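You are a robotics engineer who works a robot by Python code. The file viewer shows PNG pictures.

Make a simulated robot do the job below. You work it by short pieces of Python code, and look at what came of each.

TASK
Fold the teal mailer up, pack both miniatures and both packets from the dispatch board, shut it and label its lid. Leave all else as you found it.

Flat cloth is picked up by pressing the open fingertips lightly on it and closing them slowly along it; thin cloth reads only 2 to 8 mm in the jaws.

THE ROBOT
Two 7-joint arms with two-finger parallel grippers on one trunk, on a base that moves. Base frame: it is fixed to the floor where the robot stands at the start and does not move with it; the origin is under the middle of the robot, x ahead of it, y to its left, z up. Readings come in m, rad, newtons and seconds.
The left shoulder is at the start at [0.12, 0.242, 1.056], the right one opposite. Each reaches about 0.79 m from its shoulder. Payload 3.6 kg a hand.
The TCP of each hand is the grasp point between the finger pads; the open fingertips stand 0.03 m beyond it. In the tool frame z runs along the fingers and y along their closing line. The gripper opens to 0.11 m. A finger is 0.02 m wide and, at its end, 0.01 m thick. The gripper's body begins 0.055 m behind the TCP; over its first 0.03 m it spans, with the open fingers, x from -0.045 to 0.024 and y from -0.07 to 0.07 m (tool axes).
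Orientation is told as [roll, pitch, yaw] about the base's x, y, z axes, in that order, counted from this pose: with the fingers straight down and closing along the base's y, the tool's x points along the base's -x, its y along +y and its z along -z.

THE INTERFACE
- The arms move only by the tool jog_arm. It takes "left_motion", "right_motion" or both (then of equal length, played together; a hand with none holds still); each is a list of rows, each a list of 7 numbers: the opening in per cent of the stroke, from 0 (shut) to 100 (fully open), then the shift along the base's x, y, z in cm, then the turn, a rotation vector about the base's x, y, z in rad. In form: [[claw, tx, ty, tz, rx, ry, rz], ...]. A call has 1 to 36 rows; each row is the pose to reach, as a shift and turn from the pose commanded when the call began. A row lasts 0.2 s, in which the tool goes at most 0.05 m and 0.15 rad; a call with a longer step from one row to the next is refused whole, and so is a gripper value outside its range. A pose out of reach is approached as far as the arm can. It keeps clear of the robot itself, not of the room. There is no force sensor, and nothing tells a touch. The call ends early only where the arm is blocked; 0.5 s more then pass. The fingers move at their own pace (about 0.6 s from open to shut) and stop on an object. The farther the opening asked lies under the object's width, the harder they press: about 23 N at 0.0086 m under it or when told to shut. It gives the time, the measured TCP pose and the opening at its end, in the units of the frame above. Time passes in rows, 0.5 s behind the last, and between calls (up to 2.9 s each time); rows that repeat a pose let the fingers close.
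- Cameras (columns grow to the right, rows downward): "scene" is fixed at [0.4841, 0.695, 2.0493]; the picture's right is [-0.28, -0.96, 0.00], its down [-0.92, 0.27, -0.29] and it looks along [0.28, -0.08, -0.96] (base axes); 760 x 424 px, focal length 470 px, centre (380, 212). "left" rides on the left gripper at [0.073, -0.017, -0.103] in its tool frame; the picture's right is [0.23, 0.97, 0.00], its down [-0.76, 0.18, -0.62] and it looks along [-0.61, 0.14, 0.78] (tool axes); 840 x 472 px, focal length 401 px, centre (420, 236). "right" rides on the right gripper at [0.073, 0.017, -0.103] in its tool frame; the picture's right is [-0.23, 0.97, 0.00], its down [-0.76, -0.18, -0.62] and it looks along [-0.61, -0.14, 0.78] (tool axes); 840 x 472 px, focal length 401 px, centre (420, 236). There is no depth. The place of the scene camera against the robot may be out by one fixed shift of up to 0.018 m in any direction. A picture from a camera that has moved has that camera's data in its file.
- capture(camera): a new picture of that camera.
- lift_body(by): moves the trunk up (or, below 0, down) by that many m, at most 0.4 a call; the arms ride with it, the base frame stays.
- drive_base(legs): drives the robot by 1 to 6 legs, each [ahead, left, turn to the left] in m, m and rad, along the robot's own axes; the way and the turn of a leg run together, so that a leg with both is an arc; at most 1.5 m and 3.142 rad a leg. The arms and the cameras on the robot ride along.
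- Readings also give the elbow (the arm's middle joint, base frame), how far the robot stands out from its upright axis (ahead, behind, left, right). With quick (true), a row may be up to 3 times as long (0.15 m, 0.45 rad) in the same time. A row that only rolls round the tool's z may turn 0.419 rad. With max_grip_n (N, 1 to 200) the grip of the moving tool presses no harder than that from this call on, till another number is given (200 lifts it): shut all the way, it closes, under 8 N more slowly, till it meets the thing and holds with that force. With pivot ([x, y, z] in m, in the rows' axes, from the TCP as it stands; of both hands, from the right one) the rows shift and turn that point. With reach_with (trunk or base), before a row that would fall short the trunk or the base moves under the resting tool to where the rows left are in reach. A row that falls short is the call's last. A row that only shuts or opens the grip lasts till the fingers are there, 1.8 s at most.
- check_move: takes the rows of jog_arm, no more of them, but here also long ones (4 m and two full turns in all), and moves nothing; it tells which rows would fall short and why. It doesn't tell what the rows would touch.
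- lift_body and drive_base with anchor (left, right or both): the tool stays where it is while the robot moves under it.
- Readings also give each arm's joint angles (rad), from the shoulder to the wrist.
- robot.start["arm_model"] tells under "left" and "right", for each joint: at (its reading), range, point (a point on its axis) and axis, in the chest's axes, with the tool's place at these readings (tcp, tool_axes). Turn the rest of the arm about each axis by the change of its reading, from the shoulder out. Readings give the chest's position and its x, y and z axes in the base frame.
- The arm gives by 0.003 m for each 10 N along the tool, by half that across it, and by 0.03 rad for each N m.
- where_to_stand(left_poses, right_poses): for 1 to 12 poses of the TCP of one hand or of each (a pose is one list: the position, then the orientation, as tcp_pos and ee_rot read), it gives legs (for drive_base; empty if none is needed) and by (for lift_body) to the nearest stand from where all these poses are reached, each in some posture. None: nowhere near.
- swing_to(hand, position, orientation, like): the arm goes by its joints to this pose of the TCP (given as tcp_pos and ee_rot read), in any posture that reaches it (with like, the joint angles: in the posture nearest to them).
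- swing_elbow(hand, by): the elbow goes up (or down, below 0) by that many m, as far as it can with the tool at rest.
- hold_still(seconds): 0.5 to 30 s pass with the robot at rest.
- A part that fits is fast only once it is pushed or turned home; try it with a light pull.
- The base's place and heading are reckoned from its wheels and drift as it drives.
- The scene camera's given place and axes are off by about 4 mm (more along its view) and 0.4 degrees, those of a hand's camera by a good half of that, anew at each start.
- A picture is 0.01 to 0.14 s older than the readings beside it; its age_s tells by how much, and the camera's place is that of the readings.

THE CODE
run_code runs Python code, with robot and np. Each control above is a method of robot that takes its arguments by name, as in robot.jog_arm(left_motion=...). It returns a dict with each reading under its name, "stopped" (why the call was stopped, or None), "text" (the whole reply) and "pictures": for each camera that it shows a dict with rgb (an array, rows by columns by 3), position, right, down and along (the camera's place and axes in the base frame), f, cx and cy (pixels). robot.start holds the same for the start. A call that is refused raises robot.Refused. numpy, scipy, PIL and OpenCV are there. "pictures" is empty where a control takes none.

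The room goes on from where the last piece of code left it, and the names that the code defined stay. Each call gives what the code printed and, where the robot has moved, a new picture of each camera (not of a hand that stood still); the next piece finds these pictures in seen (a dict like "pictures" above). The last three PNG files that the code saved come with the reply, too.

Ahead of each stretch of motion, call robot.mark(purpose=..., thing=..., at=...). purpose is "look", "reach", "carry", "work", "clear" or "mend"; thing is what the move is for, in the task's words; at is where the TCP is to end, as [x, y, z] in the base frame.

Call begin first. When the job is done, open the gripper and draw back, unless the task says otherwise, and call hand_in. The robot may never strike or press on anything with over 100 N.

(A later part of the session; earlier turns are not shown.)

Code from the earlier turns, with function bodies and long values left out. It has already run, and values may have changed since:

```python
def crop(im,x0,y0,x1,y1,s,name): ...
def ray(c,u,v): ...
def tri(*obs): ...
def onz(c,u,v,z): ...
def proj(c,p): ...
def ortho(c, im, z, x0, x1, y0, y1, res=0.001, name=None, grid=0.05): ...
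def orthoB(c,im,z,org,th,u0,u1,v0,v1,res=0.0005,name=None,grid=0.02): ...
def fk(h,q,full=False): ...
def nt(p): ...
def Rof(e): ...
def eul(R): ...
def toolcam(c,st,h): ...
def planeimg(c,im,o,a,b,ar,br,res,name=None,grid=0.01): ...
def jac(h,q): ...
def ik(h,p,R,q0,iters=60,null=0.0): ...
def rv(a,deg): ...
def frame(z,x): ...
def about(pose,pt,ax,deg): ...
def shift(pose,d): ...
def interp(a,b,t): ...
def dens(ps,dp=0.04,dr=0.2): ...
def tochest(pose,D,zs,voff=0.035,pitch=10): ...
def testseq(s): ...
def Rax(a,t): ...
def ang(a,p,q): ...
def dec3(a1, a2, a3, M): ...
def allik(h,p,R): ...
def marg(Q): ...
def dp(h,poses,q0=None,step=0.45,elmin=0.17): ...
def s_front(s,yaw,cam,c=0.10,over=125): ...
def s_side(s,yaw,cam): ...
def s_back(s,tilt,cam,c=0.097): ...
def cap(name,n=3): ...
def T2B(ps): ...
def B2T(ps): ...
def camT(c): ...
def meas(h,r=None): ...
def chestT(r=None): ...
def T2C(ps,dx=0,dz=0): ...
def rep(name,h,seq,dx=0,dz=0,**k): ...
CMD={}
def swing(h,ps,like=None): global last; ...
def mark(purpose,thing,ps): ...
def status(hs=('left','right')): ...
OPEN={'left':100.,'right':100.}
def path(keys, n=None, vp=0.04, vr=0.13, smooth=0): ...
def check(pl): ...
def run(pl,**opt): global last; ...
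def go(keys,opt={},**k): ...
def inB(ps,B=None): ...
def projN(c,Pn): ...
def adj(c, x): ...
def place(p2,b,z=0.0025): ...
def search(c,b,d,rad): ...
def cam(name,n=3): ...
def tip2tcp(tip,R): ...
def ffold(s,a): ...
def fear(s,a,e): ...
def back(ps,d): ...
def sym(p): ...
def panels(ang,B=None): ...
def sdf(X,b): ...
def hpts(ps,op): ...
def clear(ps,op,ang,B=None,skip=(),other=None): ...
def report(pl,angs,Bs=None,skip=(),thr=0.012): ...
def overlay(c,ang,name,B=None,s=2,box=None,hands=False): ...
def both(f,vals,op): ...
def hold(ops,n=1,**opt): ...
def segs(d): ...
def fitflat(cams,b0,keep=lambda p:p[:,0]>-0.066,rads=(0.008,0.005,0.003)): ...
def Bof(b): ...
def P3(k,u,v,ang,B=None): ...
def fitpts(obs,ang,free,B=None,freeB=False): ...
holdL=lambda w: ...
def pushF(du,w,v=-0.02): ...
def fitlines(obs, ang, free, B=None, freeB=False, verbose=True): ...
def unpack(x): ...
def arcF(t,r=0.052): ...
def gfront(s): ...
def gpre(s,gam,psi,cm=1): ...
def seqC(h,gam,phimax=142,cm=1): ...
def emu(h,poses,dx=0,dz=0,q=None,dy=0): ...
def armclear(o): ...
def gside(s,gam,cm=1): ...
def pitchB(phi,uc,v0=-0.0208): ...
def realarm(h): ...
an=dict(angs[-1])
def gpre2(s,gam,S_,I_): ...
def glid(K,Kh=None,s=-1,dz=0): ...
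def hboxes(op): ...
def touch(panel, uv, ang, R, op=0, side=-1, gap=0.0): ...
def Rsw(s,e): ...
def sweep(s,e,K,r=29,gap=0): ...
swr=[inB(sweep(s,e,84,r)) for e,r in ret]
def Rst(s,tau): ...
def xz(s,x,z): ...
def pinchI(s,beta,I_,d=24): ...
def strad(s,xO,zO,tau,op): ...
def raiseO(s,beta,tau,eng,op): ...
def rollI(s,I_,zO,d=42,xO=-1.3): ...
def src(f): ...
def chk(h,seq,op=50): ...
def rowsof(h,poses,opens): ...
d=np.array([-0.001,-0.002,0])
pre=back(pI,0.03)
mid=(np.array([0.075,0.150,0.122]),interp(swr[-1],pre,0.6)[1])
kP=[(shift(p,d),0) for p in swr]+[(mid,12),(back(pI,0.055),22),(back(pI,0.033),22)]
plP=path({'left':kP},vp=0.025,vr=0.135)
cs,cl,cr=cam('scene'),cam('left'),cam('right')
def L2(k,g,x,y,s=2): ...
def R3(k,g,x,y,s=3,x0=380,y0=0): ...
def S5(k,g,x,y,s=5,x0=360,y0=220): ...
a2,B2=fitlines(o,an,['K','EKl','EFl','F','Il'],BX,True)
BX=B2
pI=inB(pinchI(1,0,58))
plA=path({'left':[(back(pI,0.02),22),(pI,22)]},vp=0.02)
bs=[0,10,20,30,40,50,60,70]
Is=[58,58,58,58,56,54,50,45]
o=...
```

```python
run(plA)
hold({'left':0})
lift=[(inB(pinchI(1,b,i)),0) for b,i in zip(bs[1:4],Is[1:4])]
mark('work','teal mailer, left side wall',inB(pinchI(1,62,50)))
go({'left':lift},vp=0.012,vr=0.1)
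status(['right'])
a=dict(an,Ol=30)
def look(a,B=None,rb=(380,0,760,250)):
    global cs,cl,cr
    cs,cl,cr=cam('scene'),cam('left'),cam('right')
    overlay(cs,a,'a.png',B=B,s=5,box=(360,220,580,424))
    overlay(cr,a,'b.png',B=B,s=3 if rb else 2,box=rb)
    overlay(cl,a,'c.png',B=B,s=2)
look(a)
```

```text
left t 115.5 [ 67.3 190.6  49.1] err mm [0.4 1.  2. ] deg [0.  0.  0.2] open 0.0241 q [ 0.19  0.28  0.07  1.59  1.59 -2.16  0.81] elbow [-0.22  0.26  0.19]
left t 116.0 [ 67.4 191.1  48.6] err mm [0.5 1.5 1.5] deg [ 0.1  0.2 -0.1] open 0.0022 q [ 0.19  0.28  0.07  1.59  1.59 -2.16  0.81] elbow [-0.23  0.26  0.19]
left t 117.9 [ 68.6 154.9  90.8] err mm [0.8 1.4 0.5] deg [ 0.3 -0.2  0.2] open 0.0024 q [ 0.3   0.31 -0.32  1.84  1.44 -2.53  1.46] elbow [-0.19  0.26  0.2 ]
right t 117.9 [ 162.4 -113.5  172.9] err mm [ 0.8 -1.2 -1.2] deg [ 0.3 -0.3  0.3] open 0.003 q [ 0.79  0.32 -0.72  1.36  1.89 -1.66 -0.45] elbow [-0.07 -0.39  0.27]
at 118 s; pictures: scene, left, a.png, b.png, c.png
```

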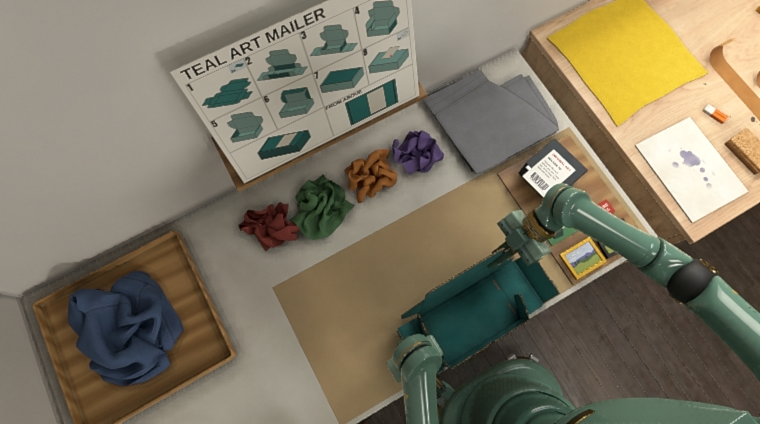

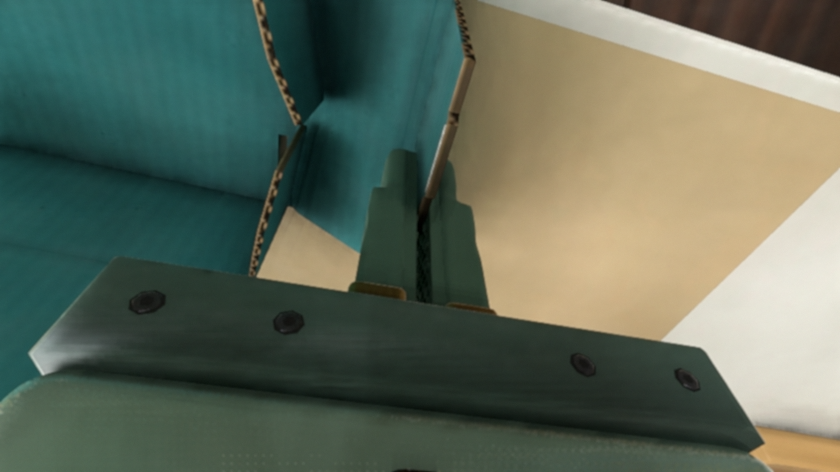

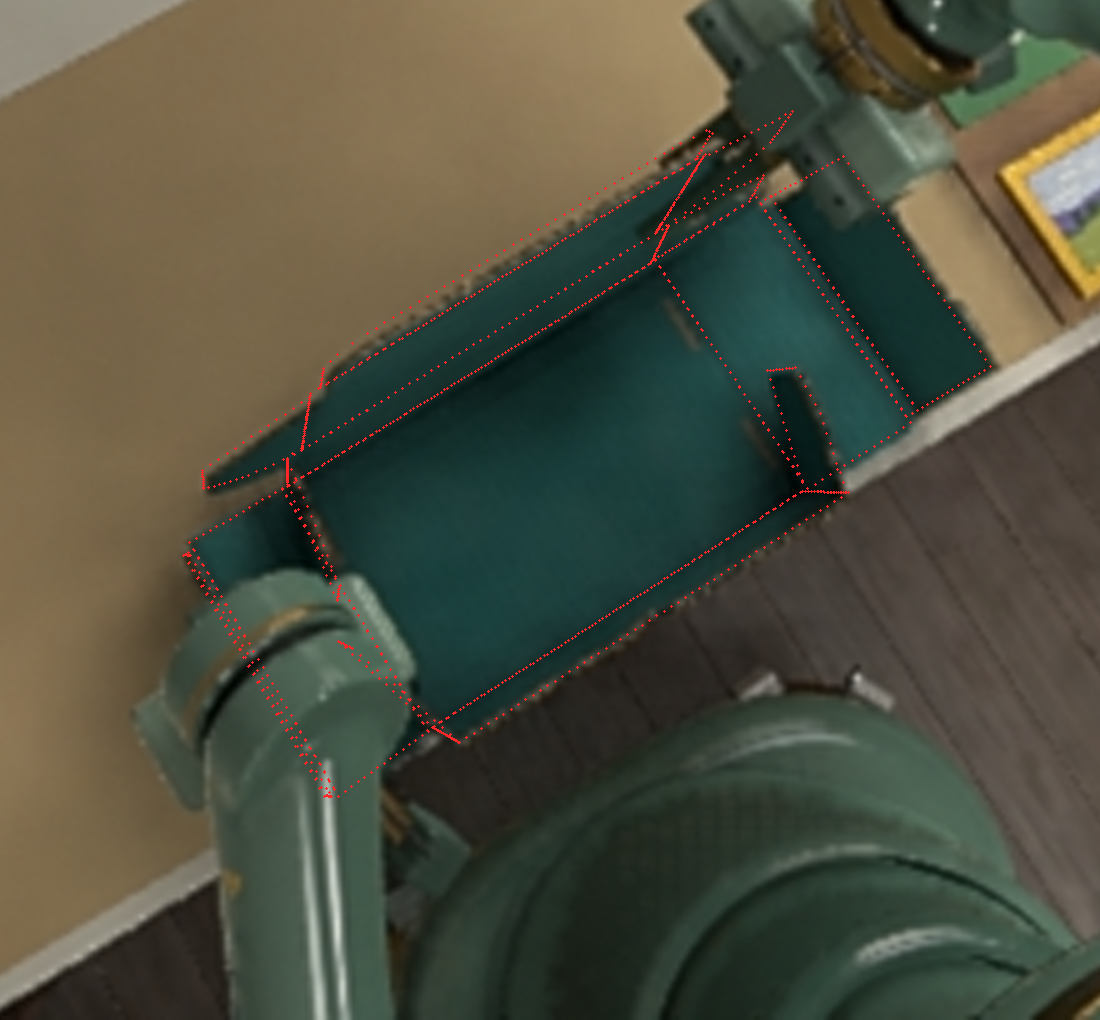

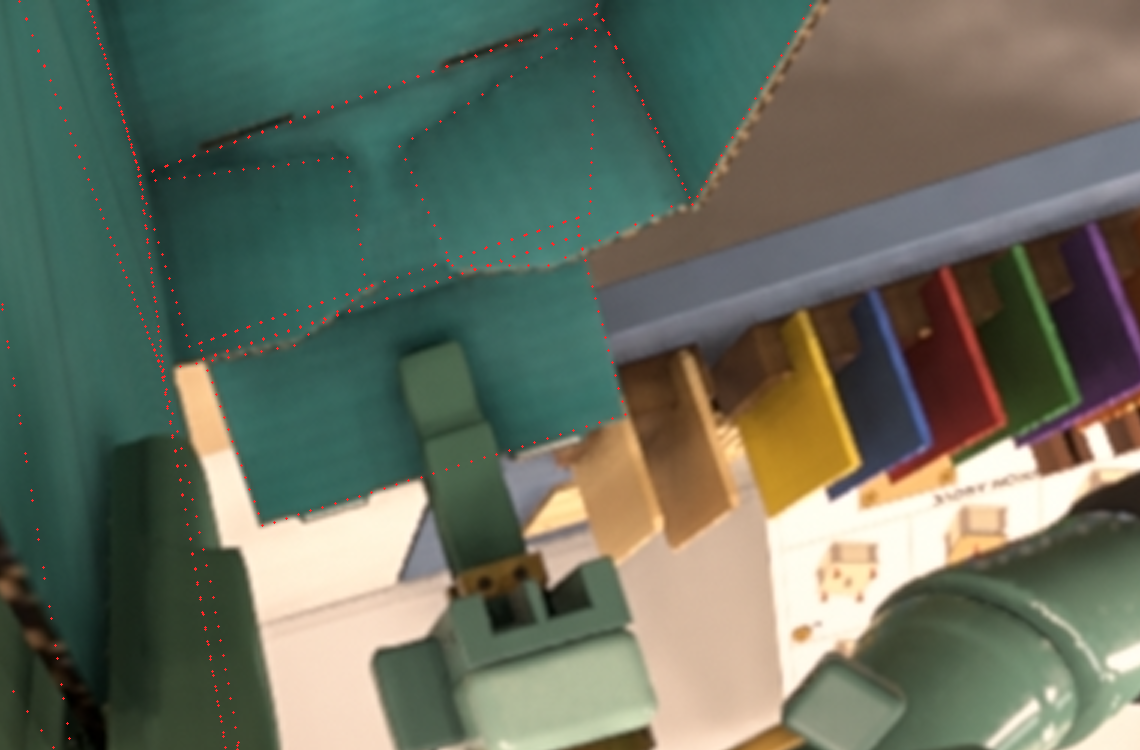

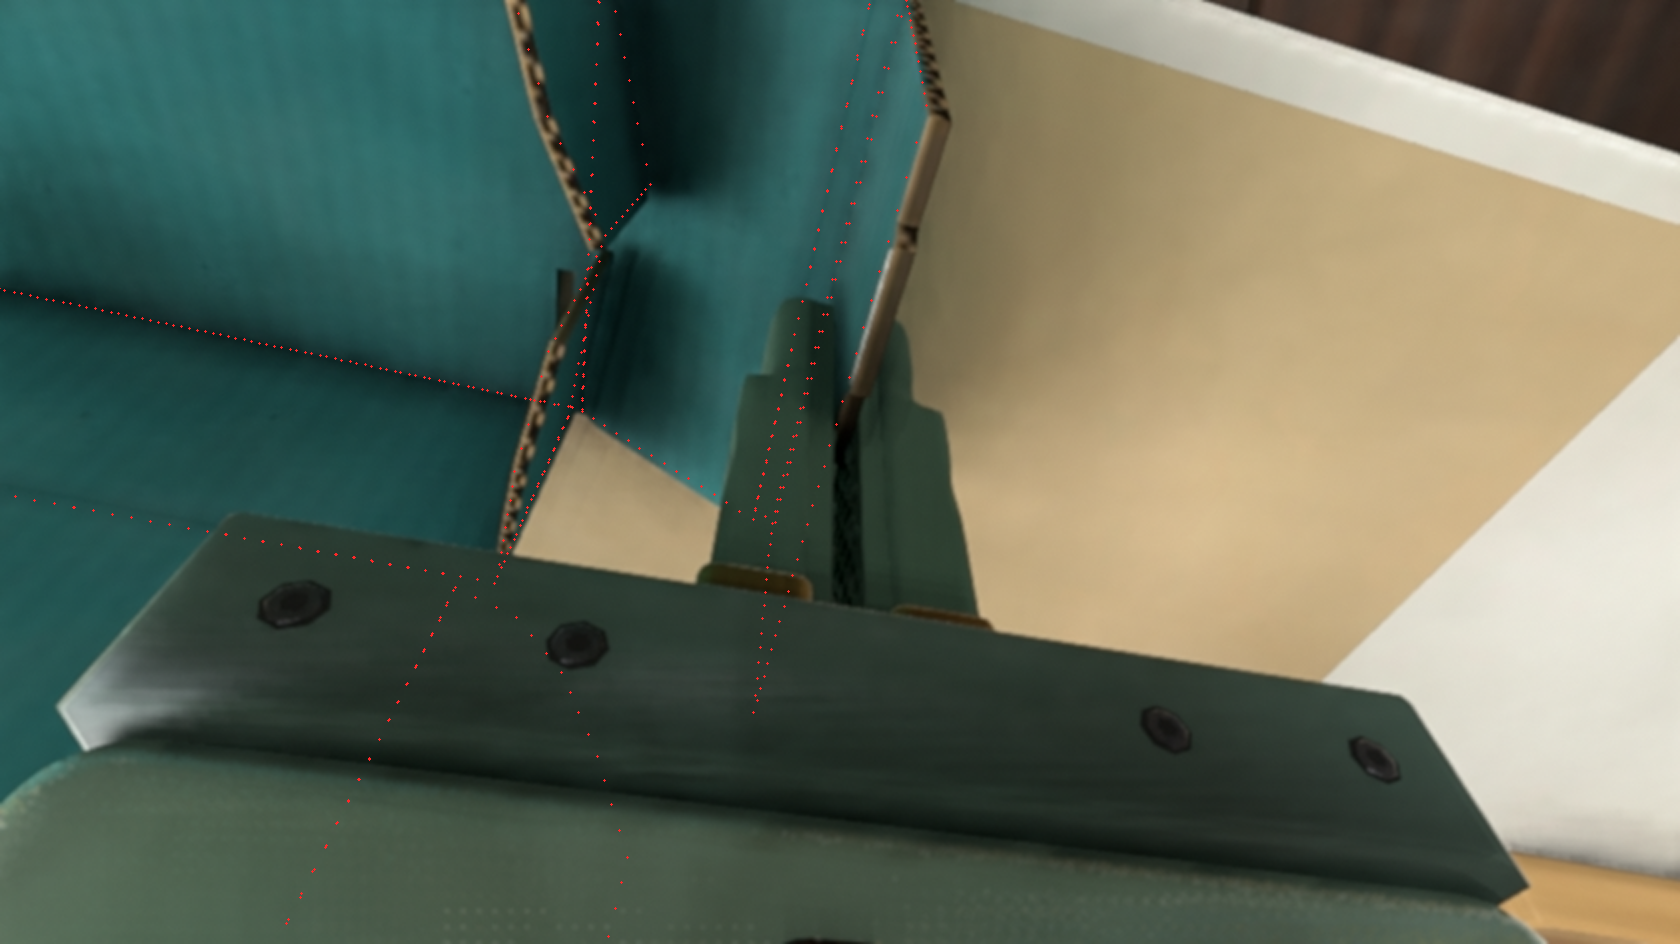

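```python
pl=path({'left':[(inB(pinchI(1,b,i)),0) for b,i in((40,54),(50,50),(60,46))]},vp=0.012,vr=0.1)
check(pl)
run(pl);status(['right'])
a=dict(an,Ol=60,Il=46,EFl=83)
look(a)
```

```text
every row is in reach
left t 119.4 [ 69.9 112.4 113.5] err mm [ 1.1  1.3 -0.3] deg [ 0.4 -0.1 -0. ] open 0.0024 q [ 0.66  0.42 -0.91  1.79  1.8  -2.81  2.17] elbow [-0.11  0.28  0.24]
right t 119.4 [ 162.2 -113.5  173. ] err mm [ 0.7 -1.3 -1.1] deg [ 0.3 -0.3  0.3] open 0.003 q [ 0.79  0.32 -0.72  1.36  1.89 -1.66 -0.45] elbow [-0.07 -0.39  0.27]
at 119 s; pictures: scene, left, a.png, b.png, c.png
```

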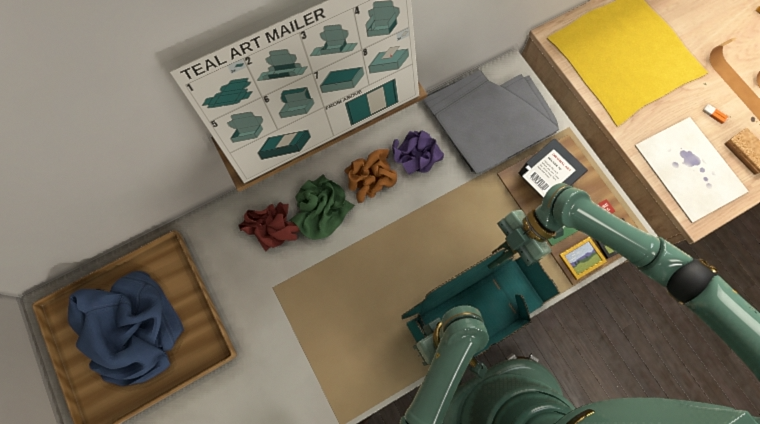

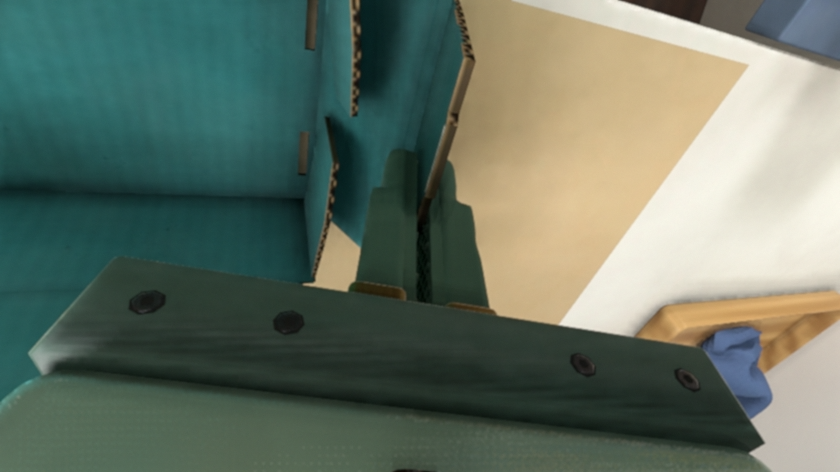

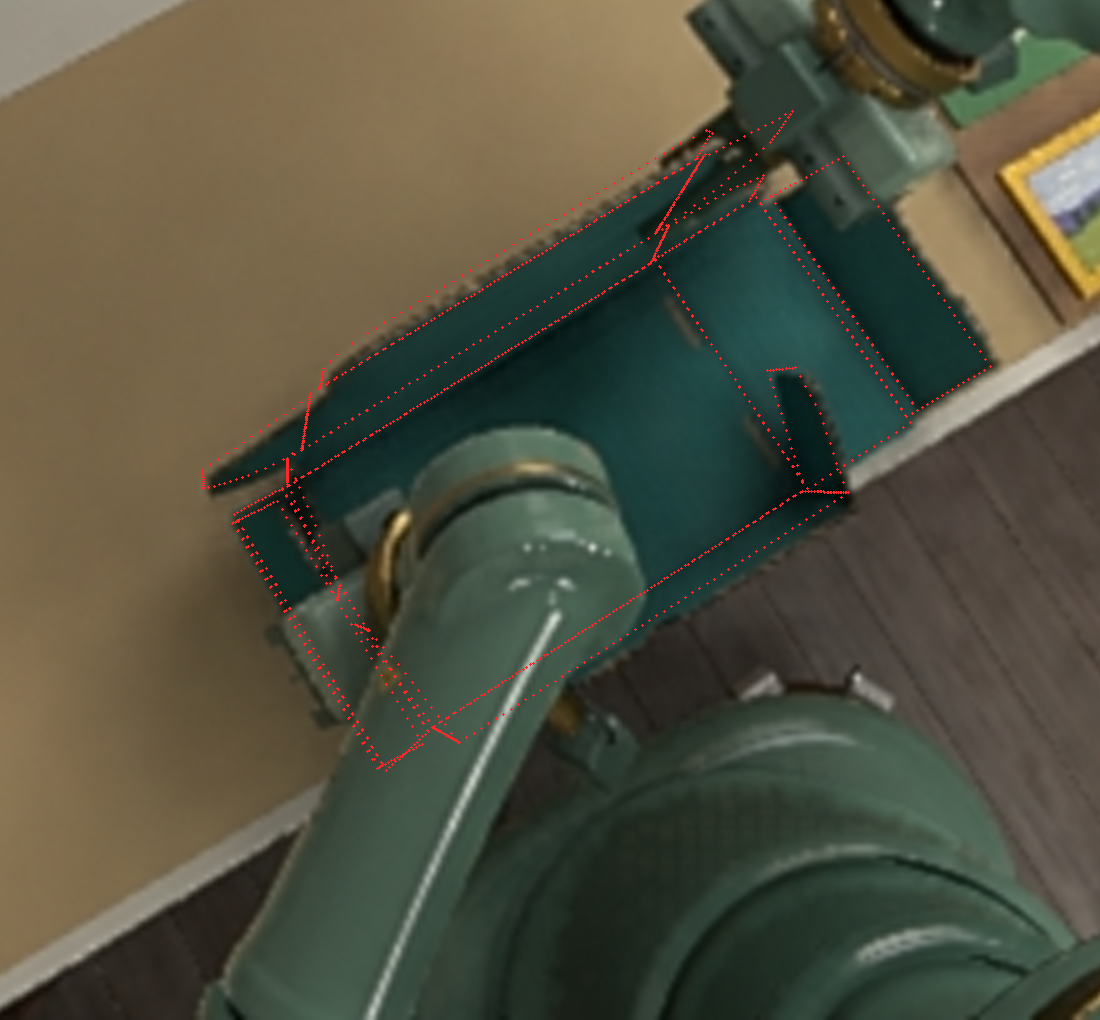

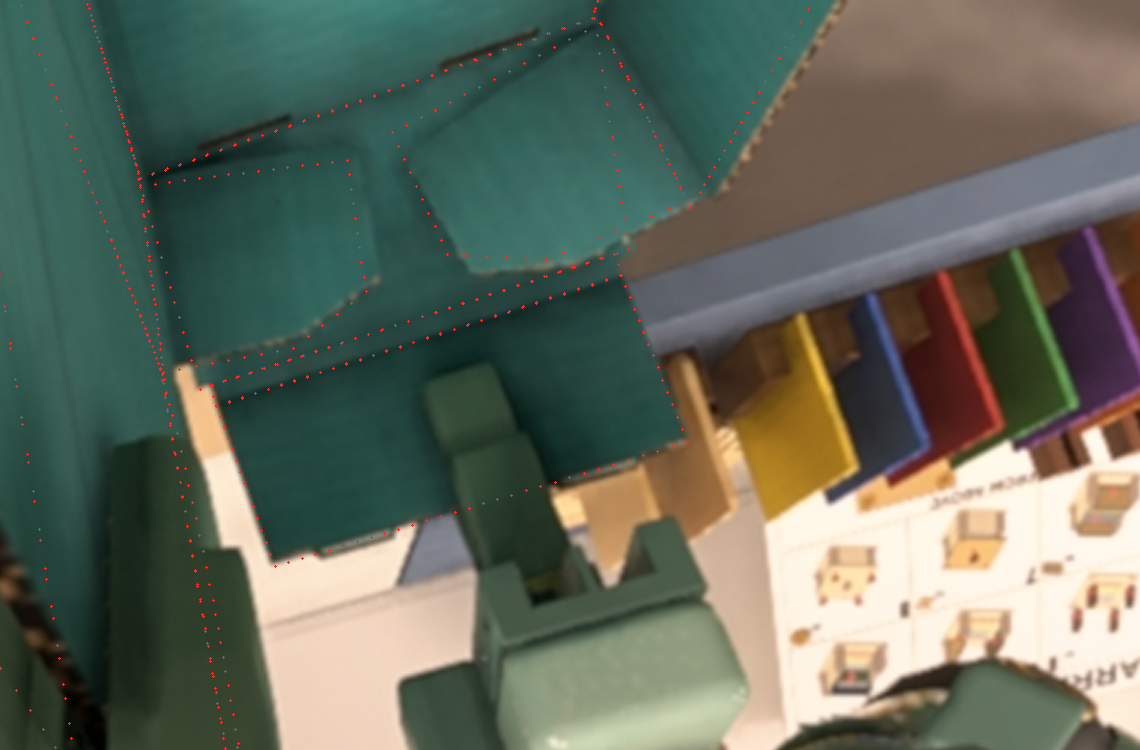

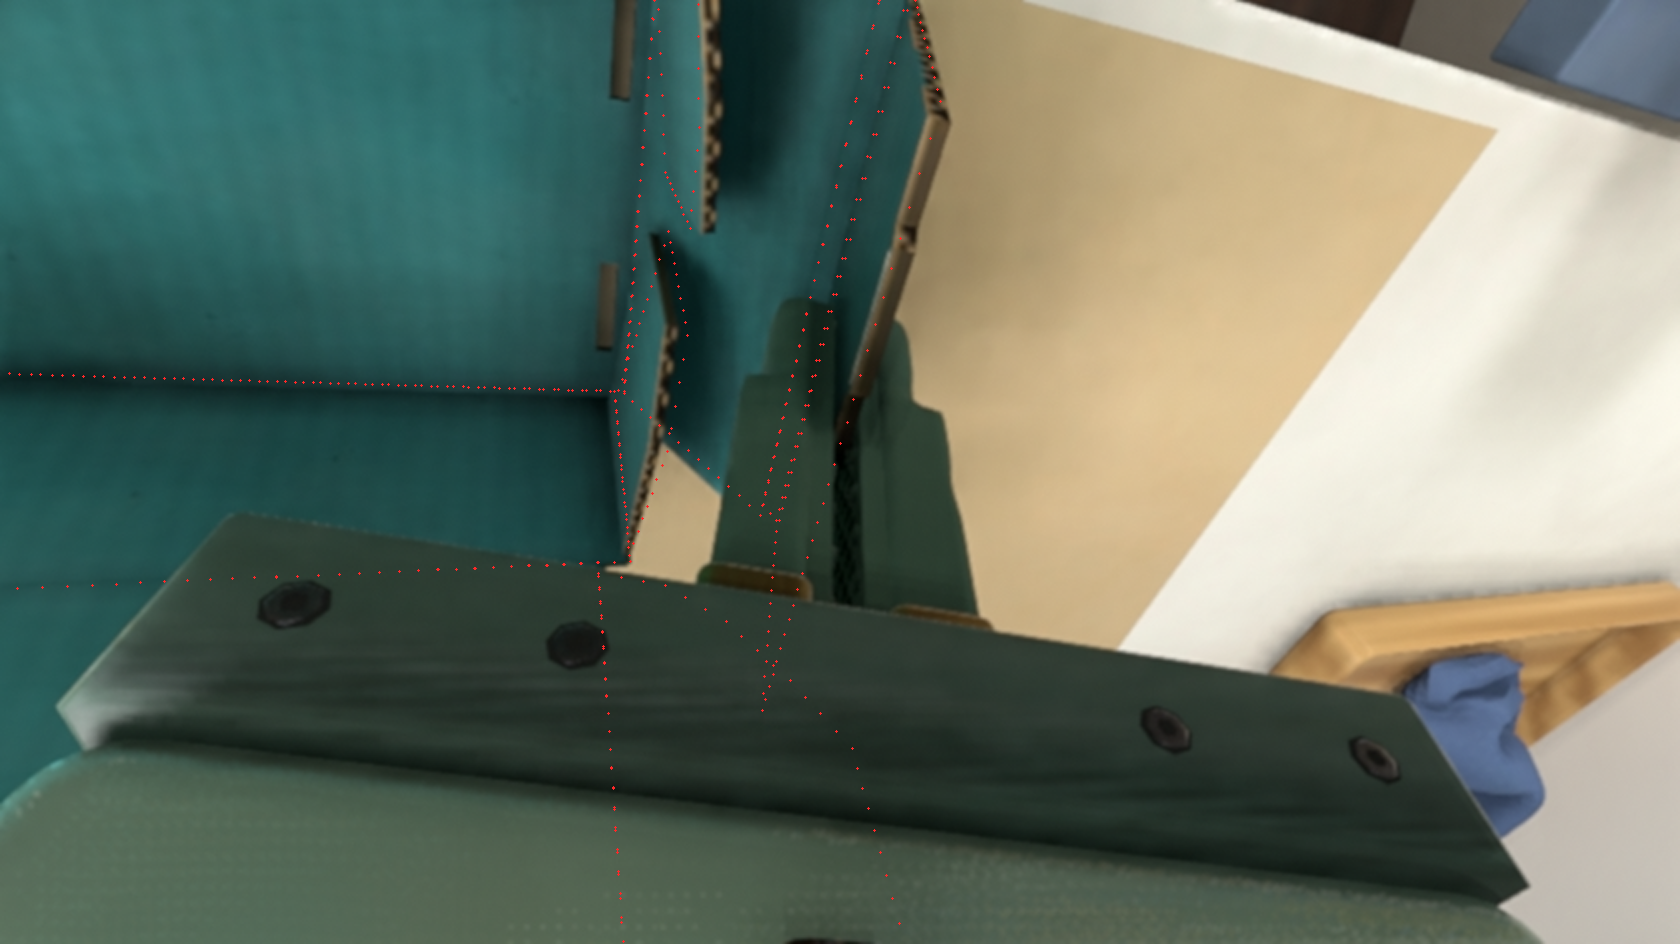

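```python
def SB(s,x,z,t,op):
    p,o=strad(s,x,z,t,op);return (inB(p),o)
kT=[(inB(pinchI(1,50,50)),0),(inB(pinchI(1,44,52)),0),SB(1,-58,70,2,42),SB(1,-66,60,9,84),SB(1,-70,33,22,92),SB(1,-64,20,32,92),SB(1,-52,17,35,90)]
plT=path({'left':kT},vp=0.02,vr=0.12)
for b in (25,32):
    a=dict(an,Ol=b,Il=56,EFl=74,F=82)
    print(b)
    for i,(p,o) in enumerate(zip(*plT['left'])):
        c=clear(p,o,a);print(i,round(o),{k:(round(float(v[0])*1000,1),v[1]) for k,v in c.items() if v[0]<0.008})
check(plT)
```

```text
25
0 0 {}
1 0 {}
2 29 {'Il': (3.4, 'tip+')}
3 63 {'Il': (-5.2, 'tip+')}
4 79 {'Il': (-0.3, 'tip+')}
5 82 {'Il': (3.7, 'tip+')}
6 84 {'Sl': (3.0, 'tip+'), 'Il': (3.9, 'tip+')}
7 83 {'Ol': (6.4, 'tip+'), 'Sl': (2.7, 'tip+'), 'Il': (3.6, 'tip+')}
8 82 {'Ol': (-0.3, 'tip+'), 'Sl': (-3.7, 'tip+'), 'Il': (-2.9, 'tip+')}
32
0 0 {}
1 0 {'Il': (2.6, 'tip+')}
2 29 {'Il': (-5.8, 'tip+')}
3 63 {'Il': (2.2, 'tip+')}
4 79 {'Il': (6.6, 'tip+')}
5 82 {}
6 84 {}
7 83 {}
8 82 {'Ol': (6.7, 'tip+'), 'Sl': (4.1, 'tip+'), 'Il': (4.9, 'tip+')}
every row is in reach
at 119 s; pictures: scene
```

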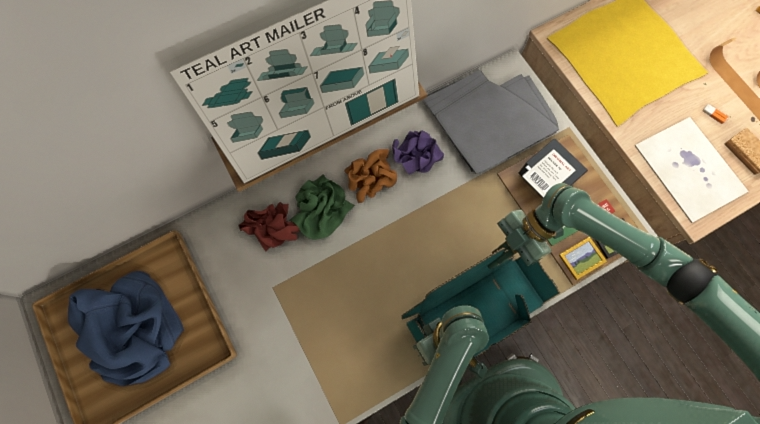

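```python
p44=inB(pinchI(1,42,53))
pa=path({'left':[(inB(pinchI(1,50,50)),0),(p44,0)]},vp=0.015,vr=0.1)
sv=(CMD['left'],OPEN['left']);CMD['left']=p44;OPEN['left']=22
pb=path({'left':[SB(1,-66,66,4,55),SB(1,-69,56,11,86),SB(1,-71,33,22,92),SB(1,-65,20,32,92)]},vp=0.014,vr=0.1,n=8)
CMD['left'],OPEN['left']=sv
plT={'left':(pa['left'][0]+[p44]+pb['left'][0],pa['left'][1]+[22]+pb['left'][1])}
a=dict(an,Ol=29,Il=56,EFl=74,F=82)
report({'left':pb['left']},a)
mark('reach','teal mailer, left side wall',plT['left'][0][-1])
run(plT);status(['right'])
look(a)
```

```text
left 8 {'Il': (-5.5, 'tip+', 0), 'Sl': (7.8, 'tip+', 5), 'Ol': (12.0, 'tip+', 6)}
left t 122.7 [ 67.8 133.7  71.4] err mm [-0.4  0.8  0.3] deg [-0.1 -0.   0.3] open 0.0918 q [ 0.24  0.48 -0.28  1.71  1.63 -1.86  0.98] elbow [-0.21  0.31  0.21]
right t 122.7 [ 162.  -113.   172.8] err mm [ 0.5 -0.7 -1.3] deg [ 0.2 -0.1  0.2] open 0.003 q [ 0.79  0.32 -0.72  1.36  1.89 -1.66 -0.45] elbow [-0.07 -0.39  0.27]
at 123 s; pictures: scene, left, a.png, b.png, c.png
```

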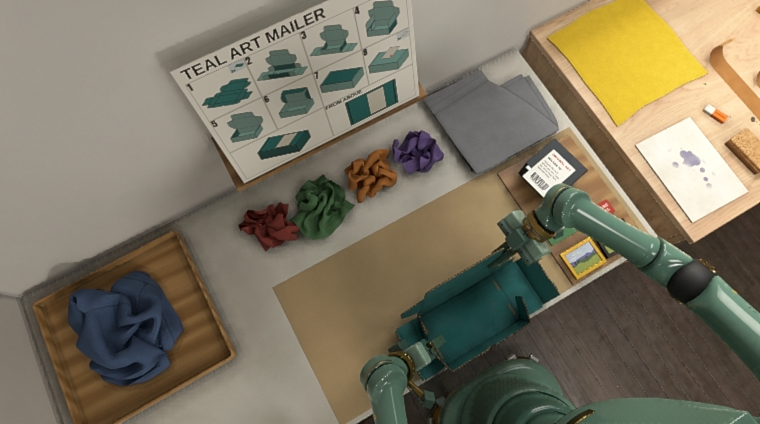

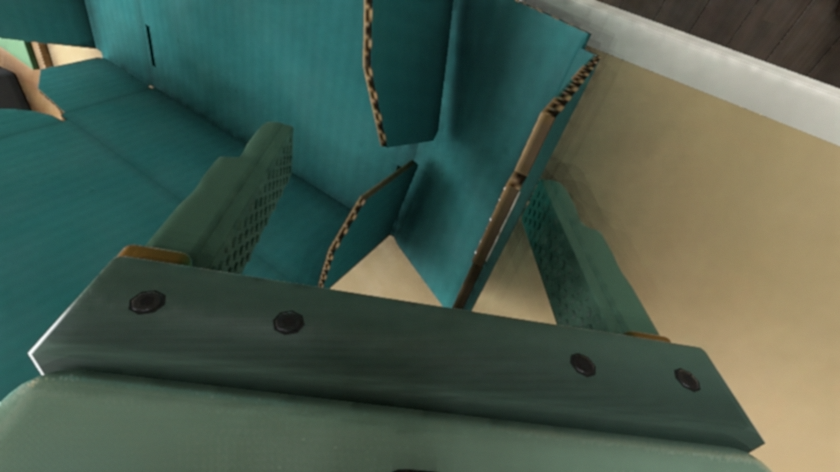

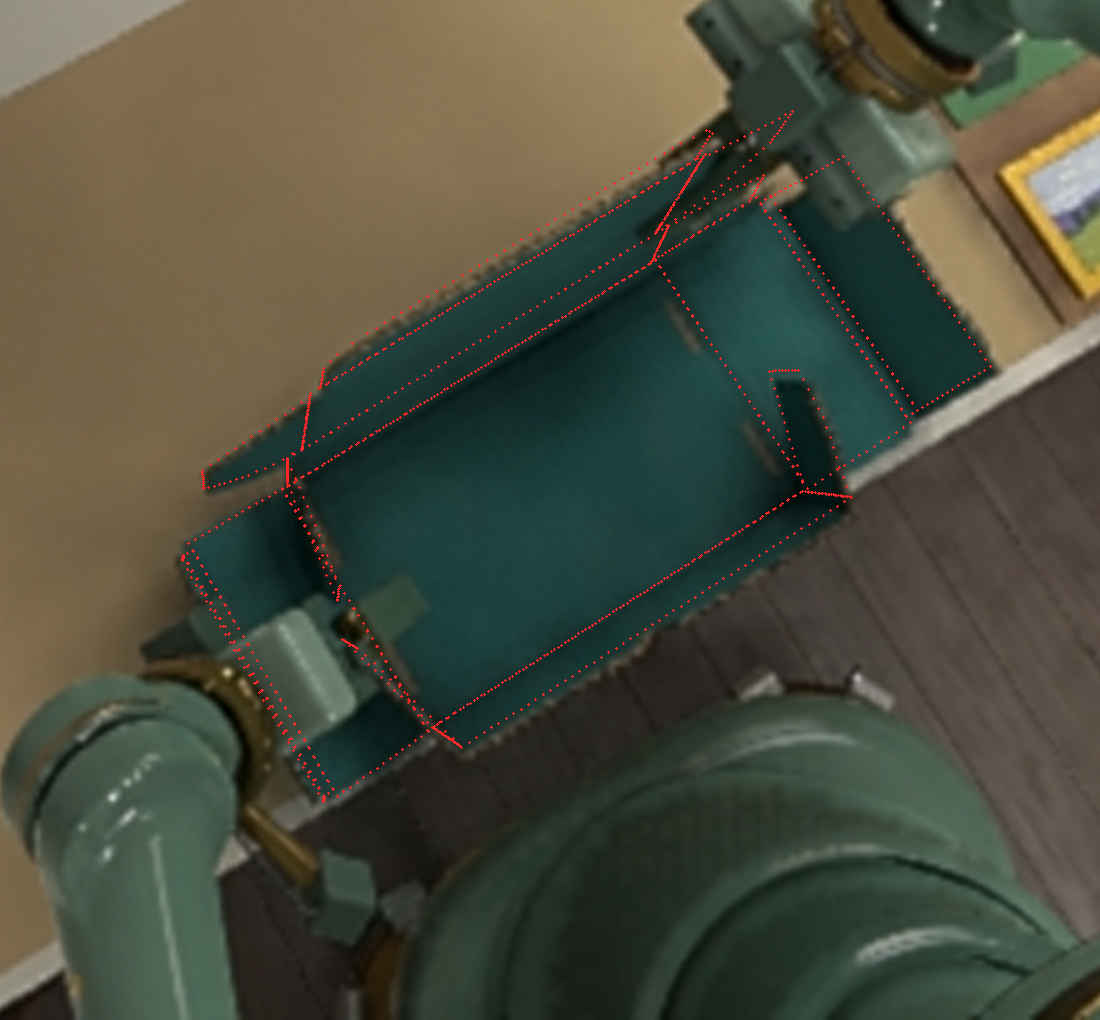

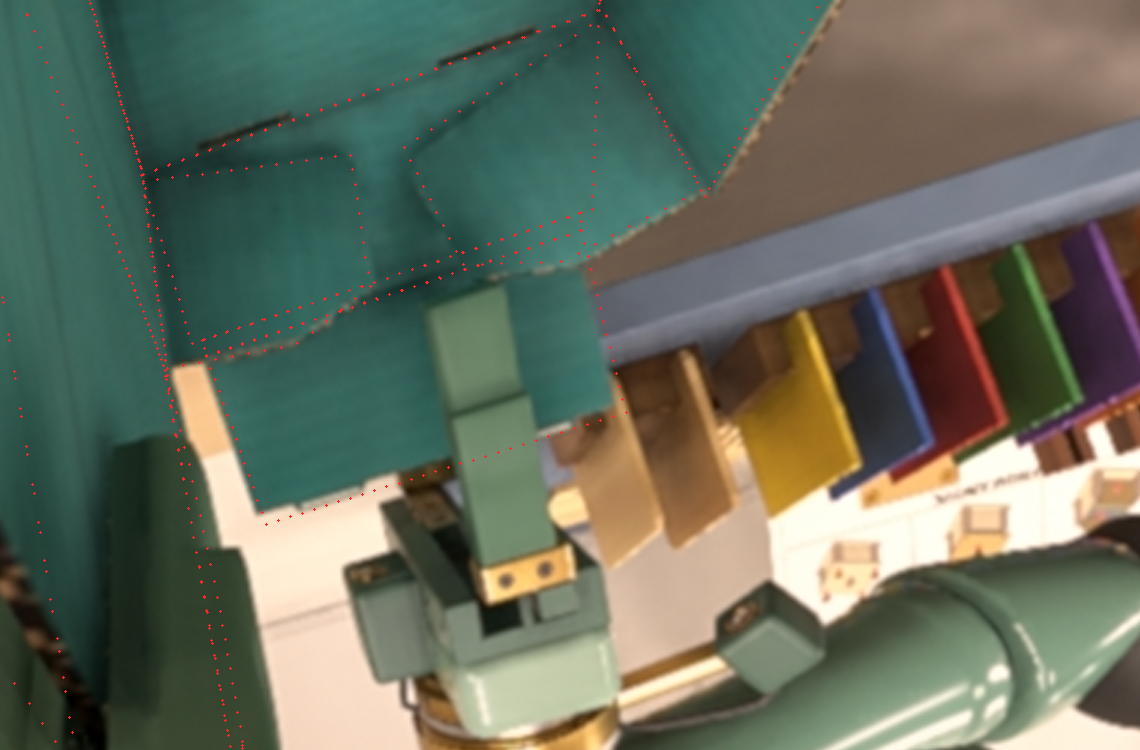

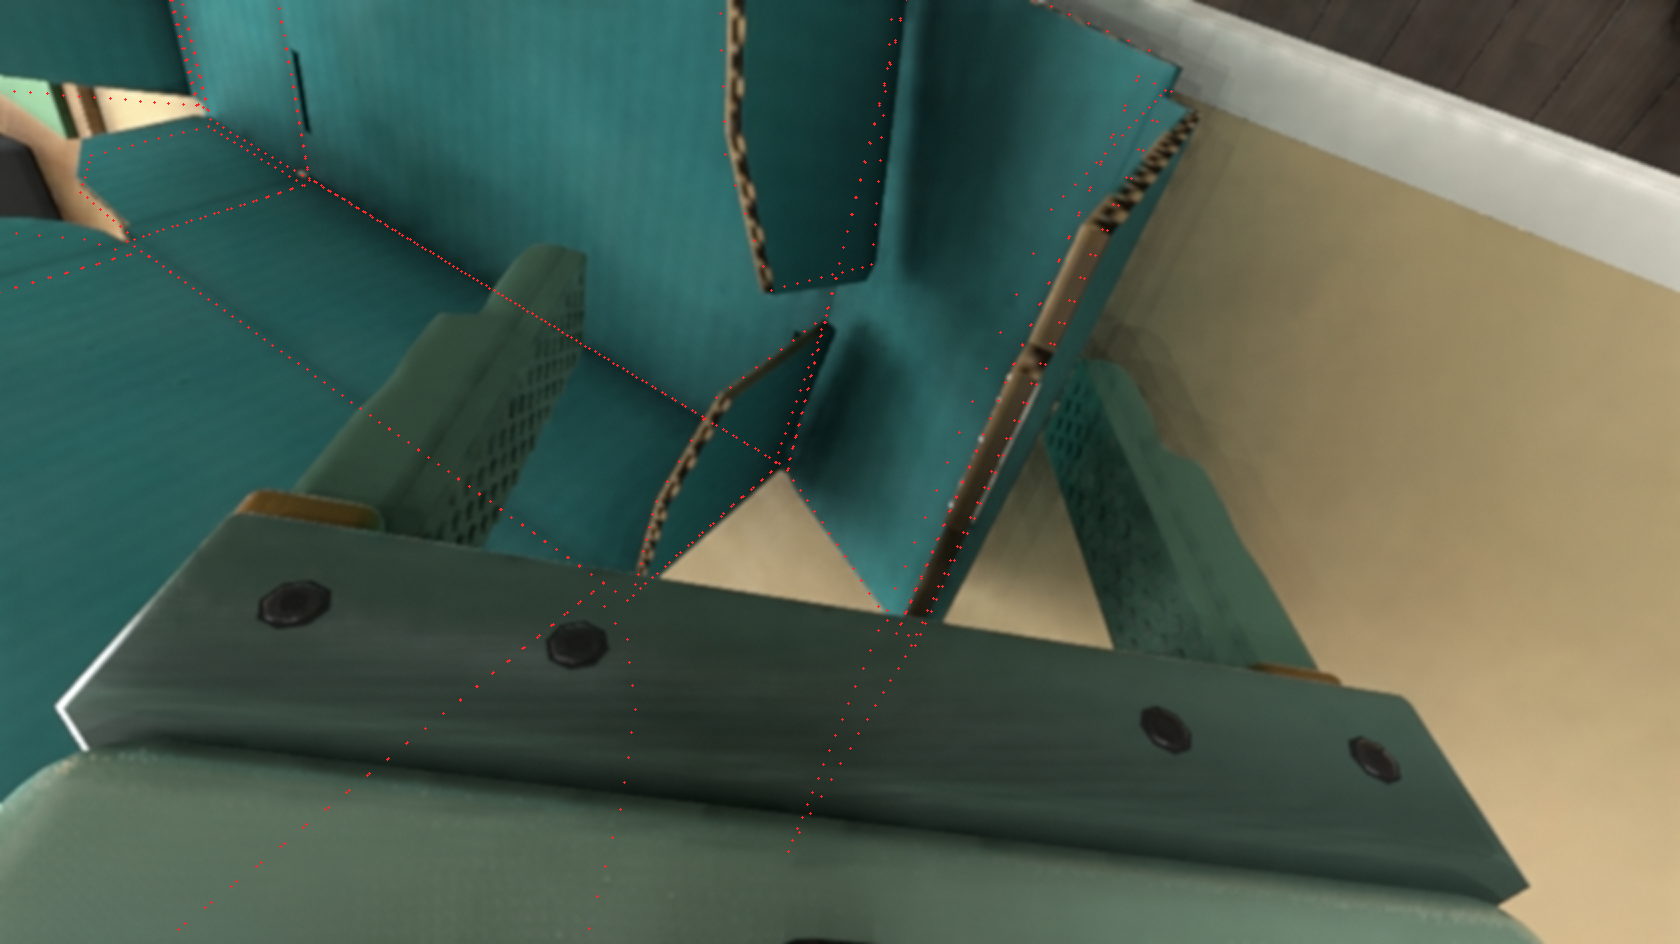

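```python
def RB(s,b,t,eng=20,op=88):
    p,o=raiseO(s,b,t,eng,op);return (inB(p),o)
kU=[RB(1,27,35),RB(1,38,35),RB(1,50,36),RB(1,62,38),RB(1,76,41),RB(1,88,44)]
mark('work','teal mailer, left side wall',kU[-1][0])
go({'left':kU},vp=0.012,vr=0.1);status(['right'])
an.update(F=80,Ol=88,Il=57,EFl=89,EKl=89)
look(an)
```

```text
left t 124.7 [ 69.9  83.  105.6] err mm [ 0.4 -0.3  2.2] deg [0.2 0.2 0.2] open 0.0887 q [ 0.24  0.41 -0.26  1.74  1.74 -1.83  0.99] elbow [-0.21  0.29  0.2 ]
right t 124.7 [ 161.9 -113.5  173. ] err mm [ 0.4 -1.2 -1.1] deg [ 0.3 -0.1  0.3] open 0.003 q [ 0.8   0.32 -0.72  1.35  1.89 -1.66 -0.45] elbow [-0.07 -0.39  0.27]
at 125 s; pictures: scene, left, a.png, b.png, c.png
```

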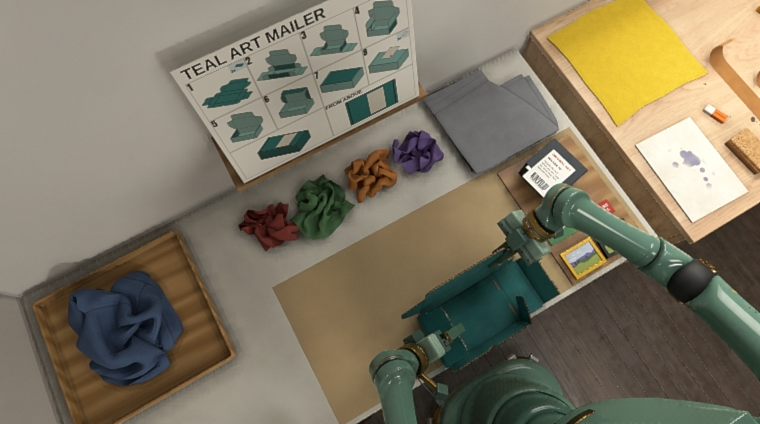

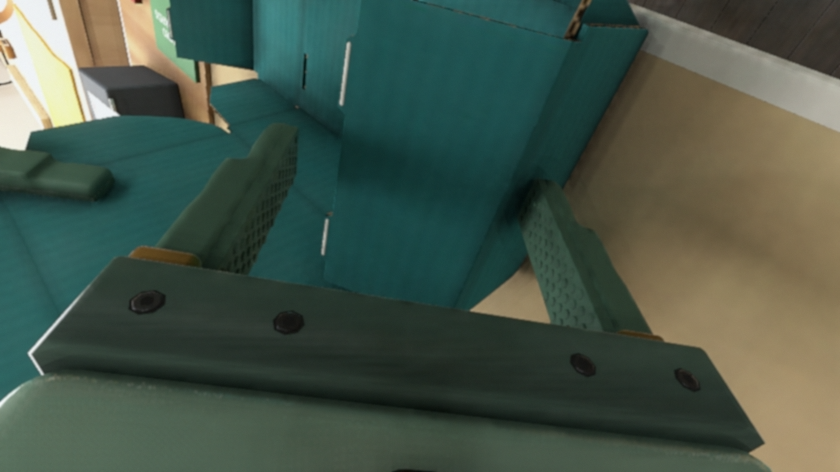

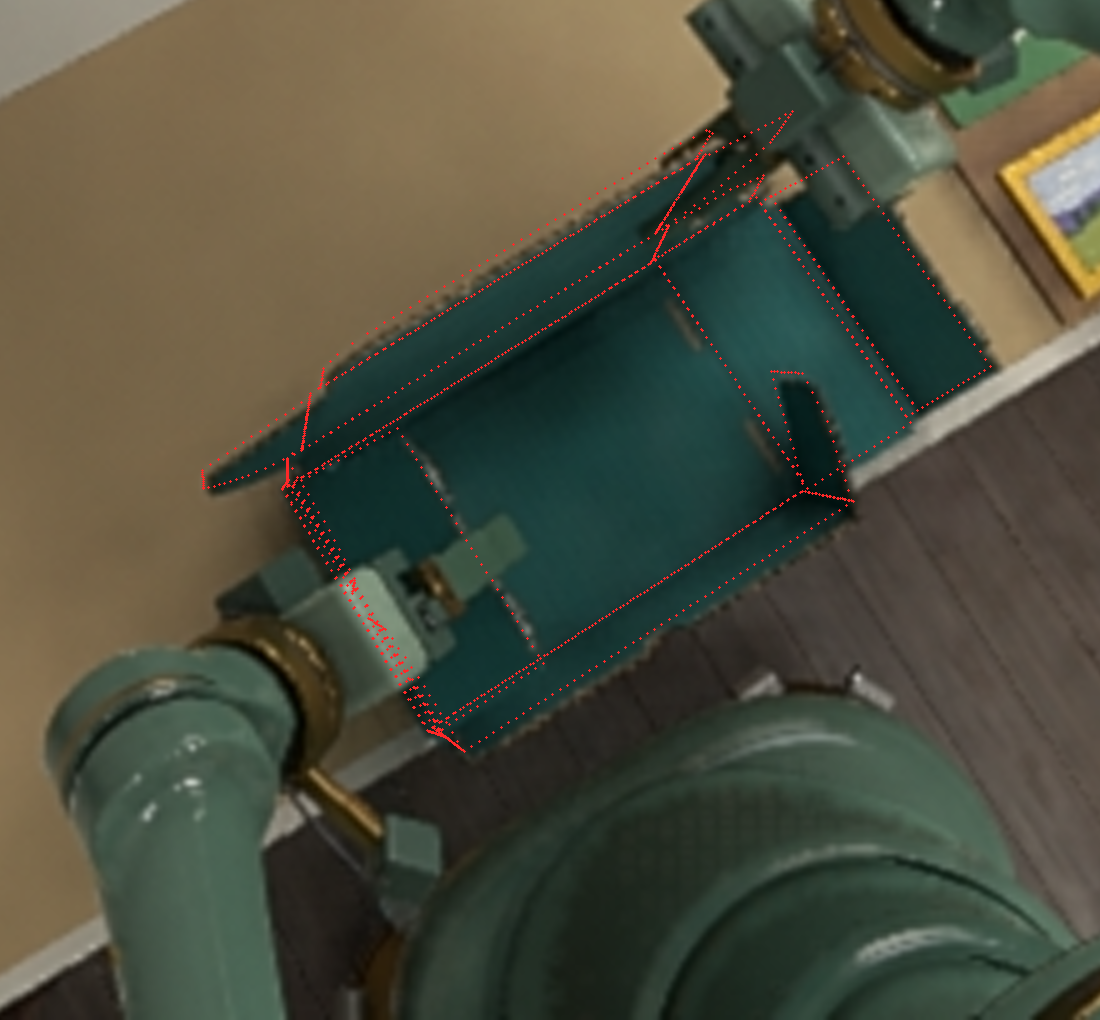

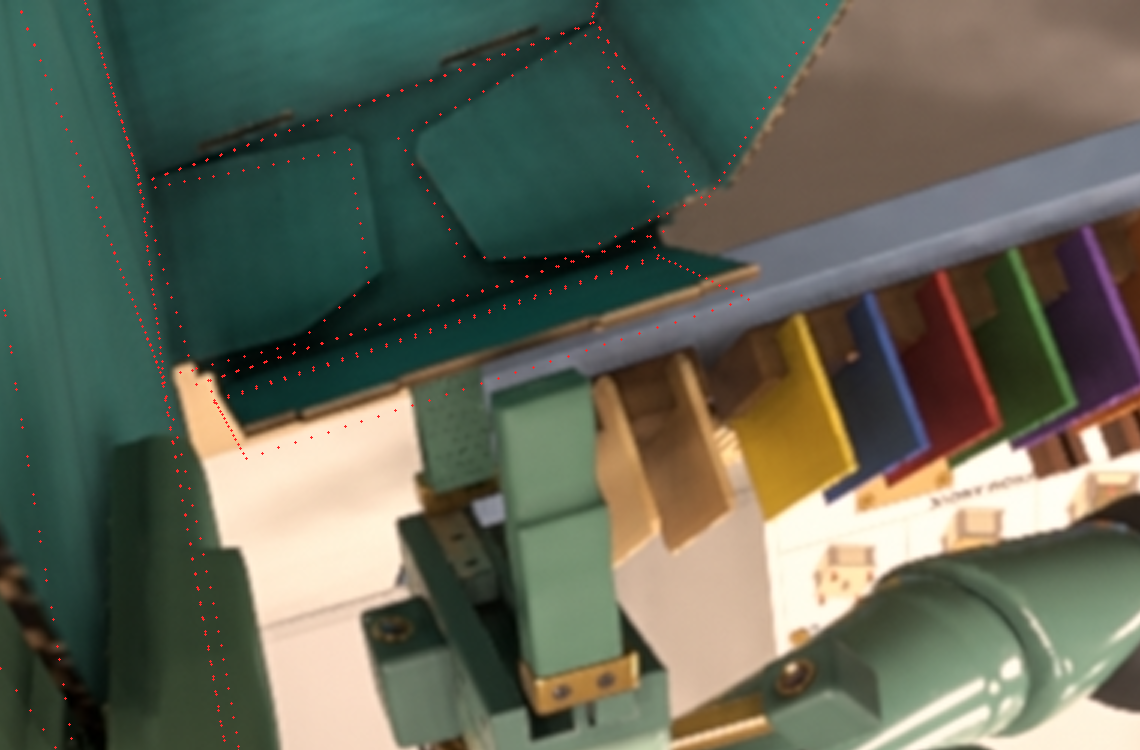

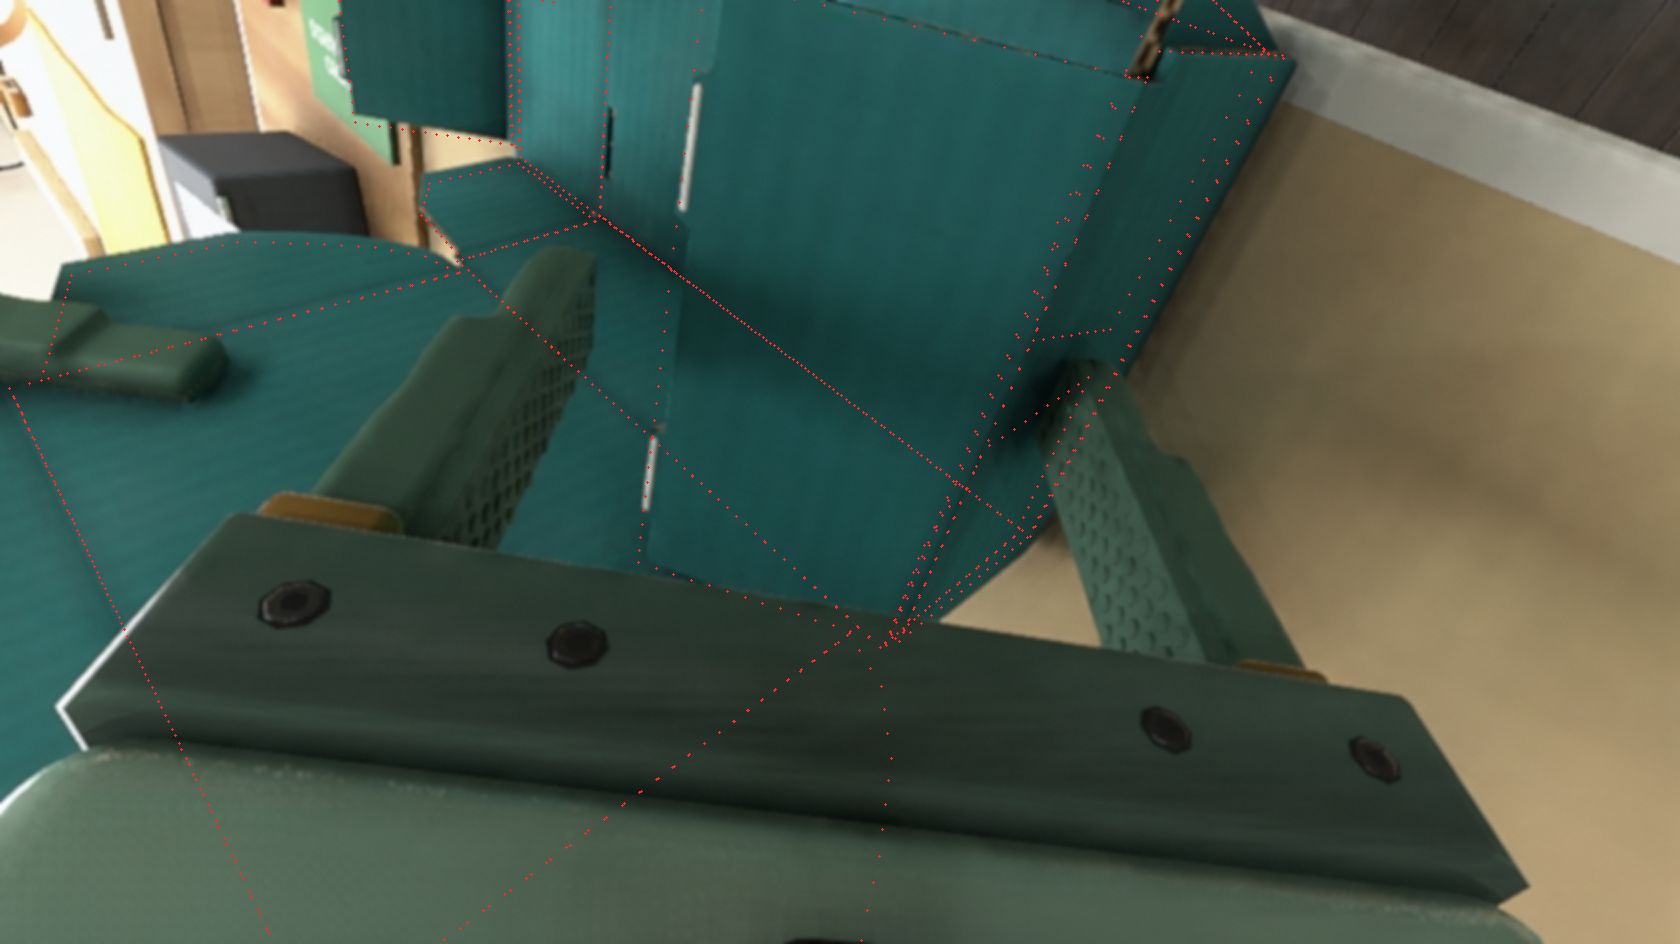

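```python
o=[L2('base',(-66.5,112.6),1290,62),L2('Ol',(-67,176.8),1163,47),L2('Il',(60.1,244.6),650,562),L2('Il',((-60.1,244.6),(60.1,244.6)),680,330),L2('base',(66.5,-112.6),597,218),L2('EKr',(111,-171),420,210),
R3('EFl',(-111,171),483,260),R3('EKl',(111,171),381,272),R3('F',(-129.7,110),722,185),R3('Il',(60.1,244.6),246,432),R3('Il',(-60.1,244.6),758,269),R3('K',(129.7,110),172,364),R3('base',(66.5,112.6),150,172),
S5('F',(-129.7,-110),855,516),S5('F',(-129.7,110),472,758),S5('Ir',(-60.1,-244.6),997,369)]
a2,B2=fitlines(o,an,['K','EKl','EFl','F','Il','Ol','Ir'],BX,True)
```

```text
{'K': 82.8, 'EKl': 93.2, 'EFl': 91.1, 'F': 75.9, 'Il': 62.2, 'Ol': 88.1, 'Ir': 64.6} [ 77.  -20.3   0. ] 1.8 [ -1.8  -3.6   0.8  -0.3   0.7  -6.4  -1.2   2.6   1.    5.6 -11.6   0.9   0.3  -2.3   0.1   0.4   3.4  -1.5   1.8  -3.5   1.8   0.1   6.5  -2.1
   4.1   0.3  -1.5  -0.5   0.8  -1.1  -1.6]
at 125 s; pictures: none, as the robot has not moved
```

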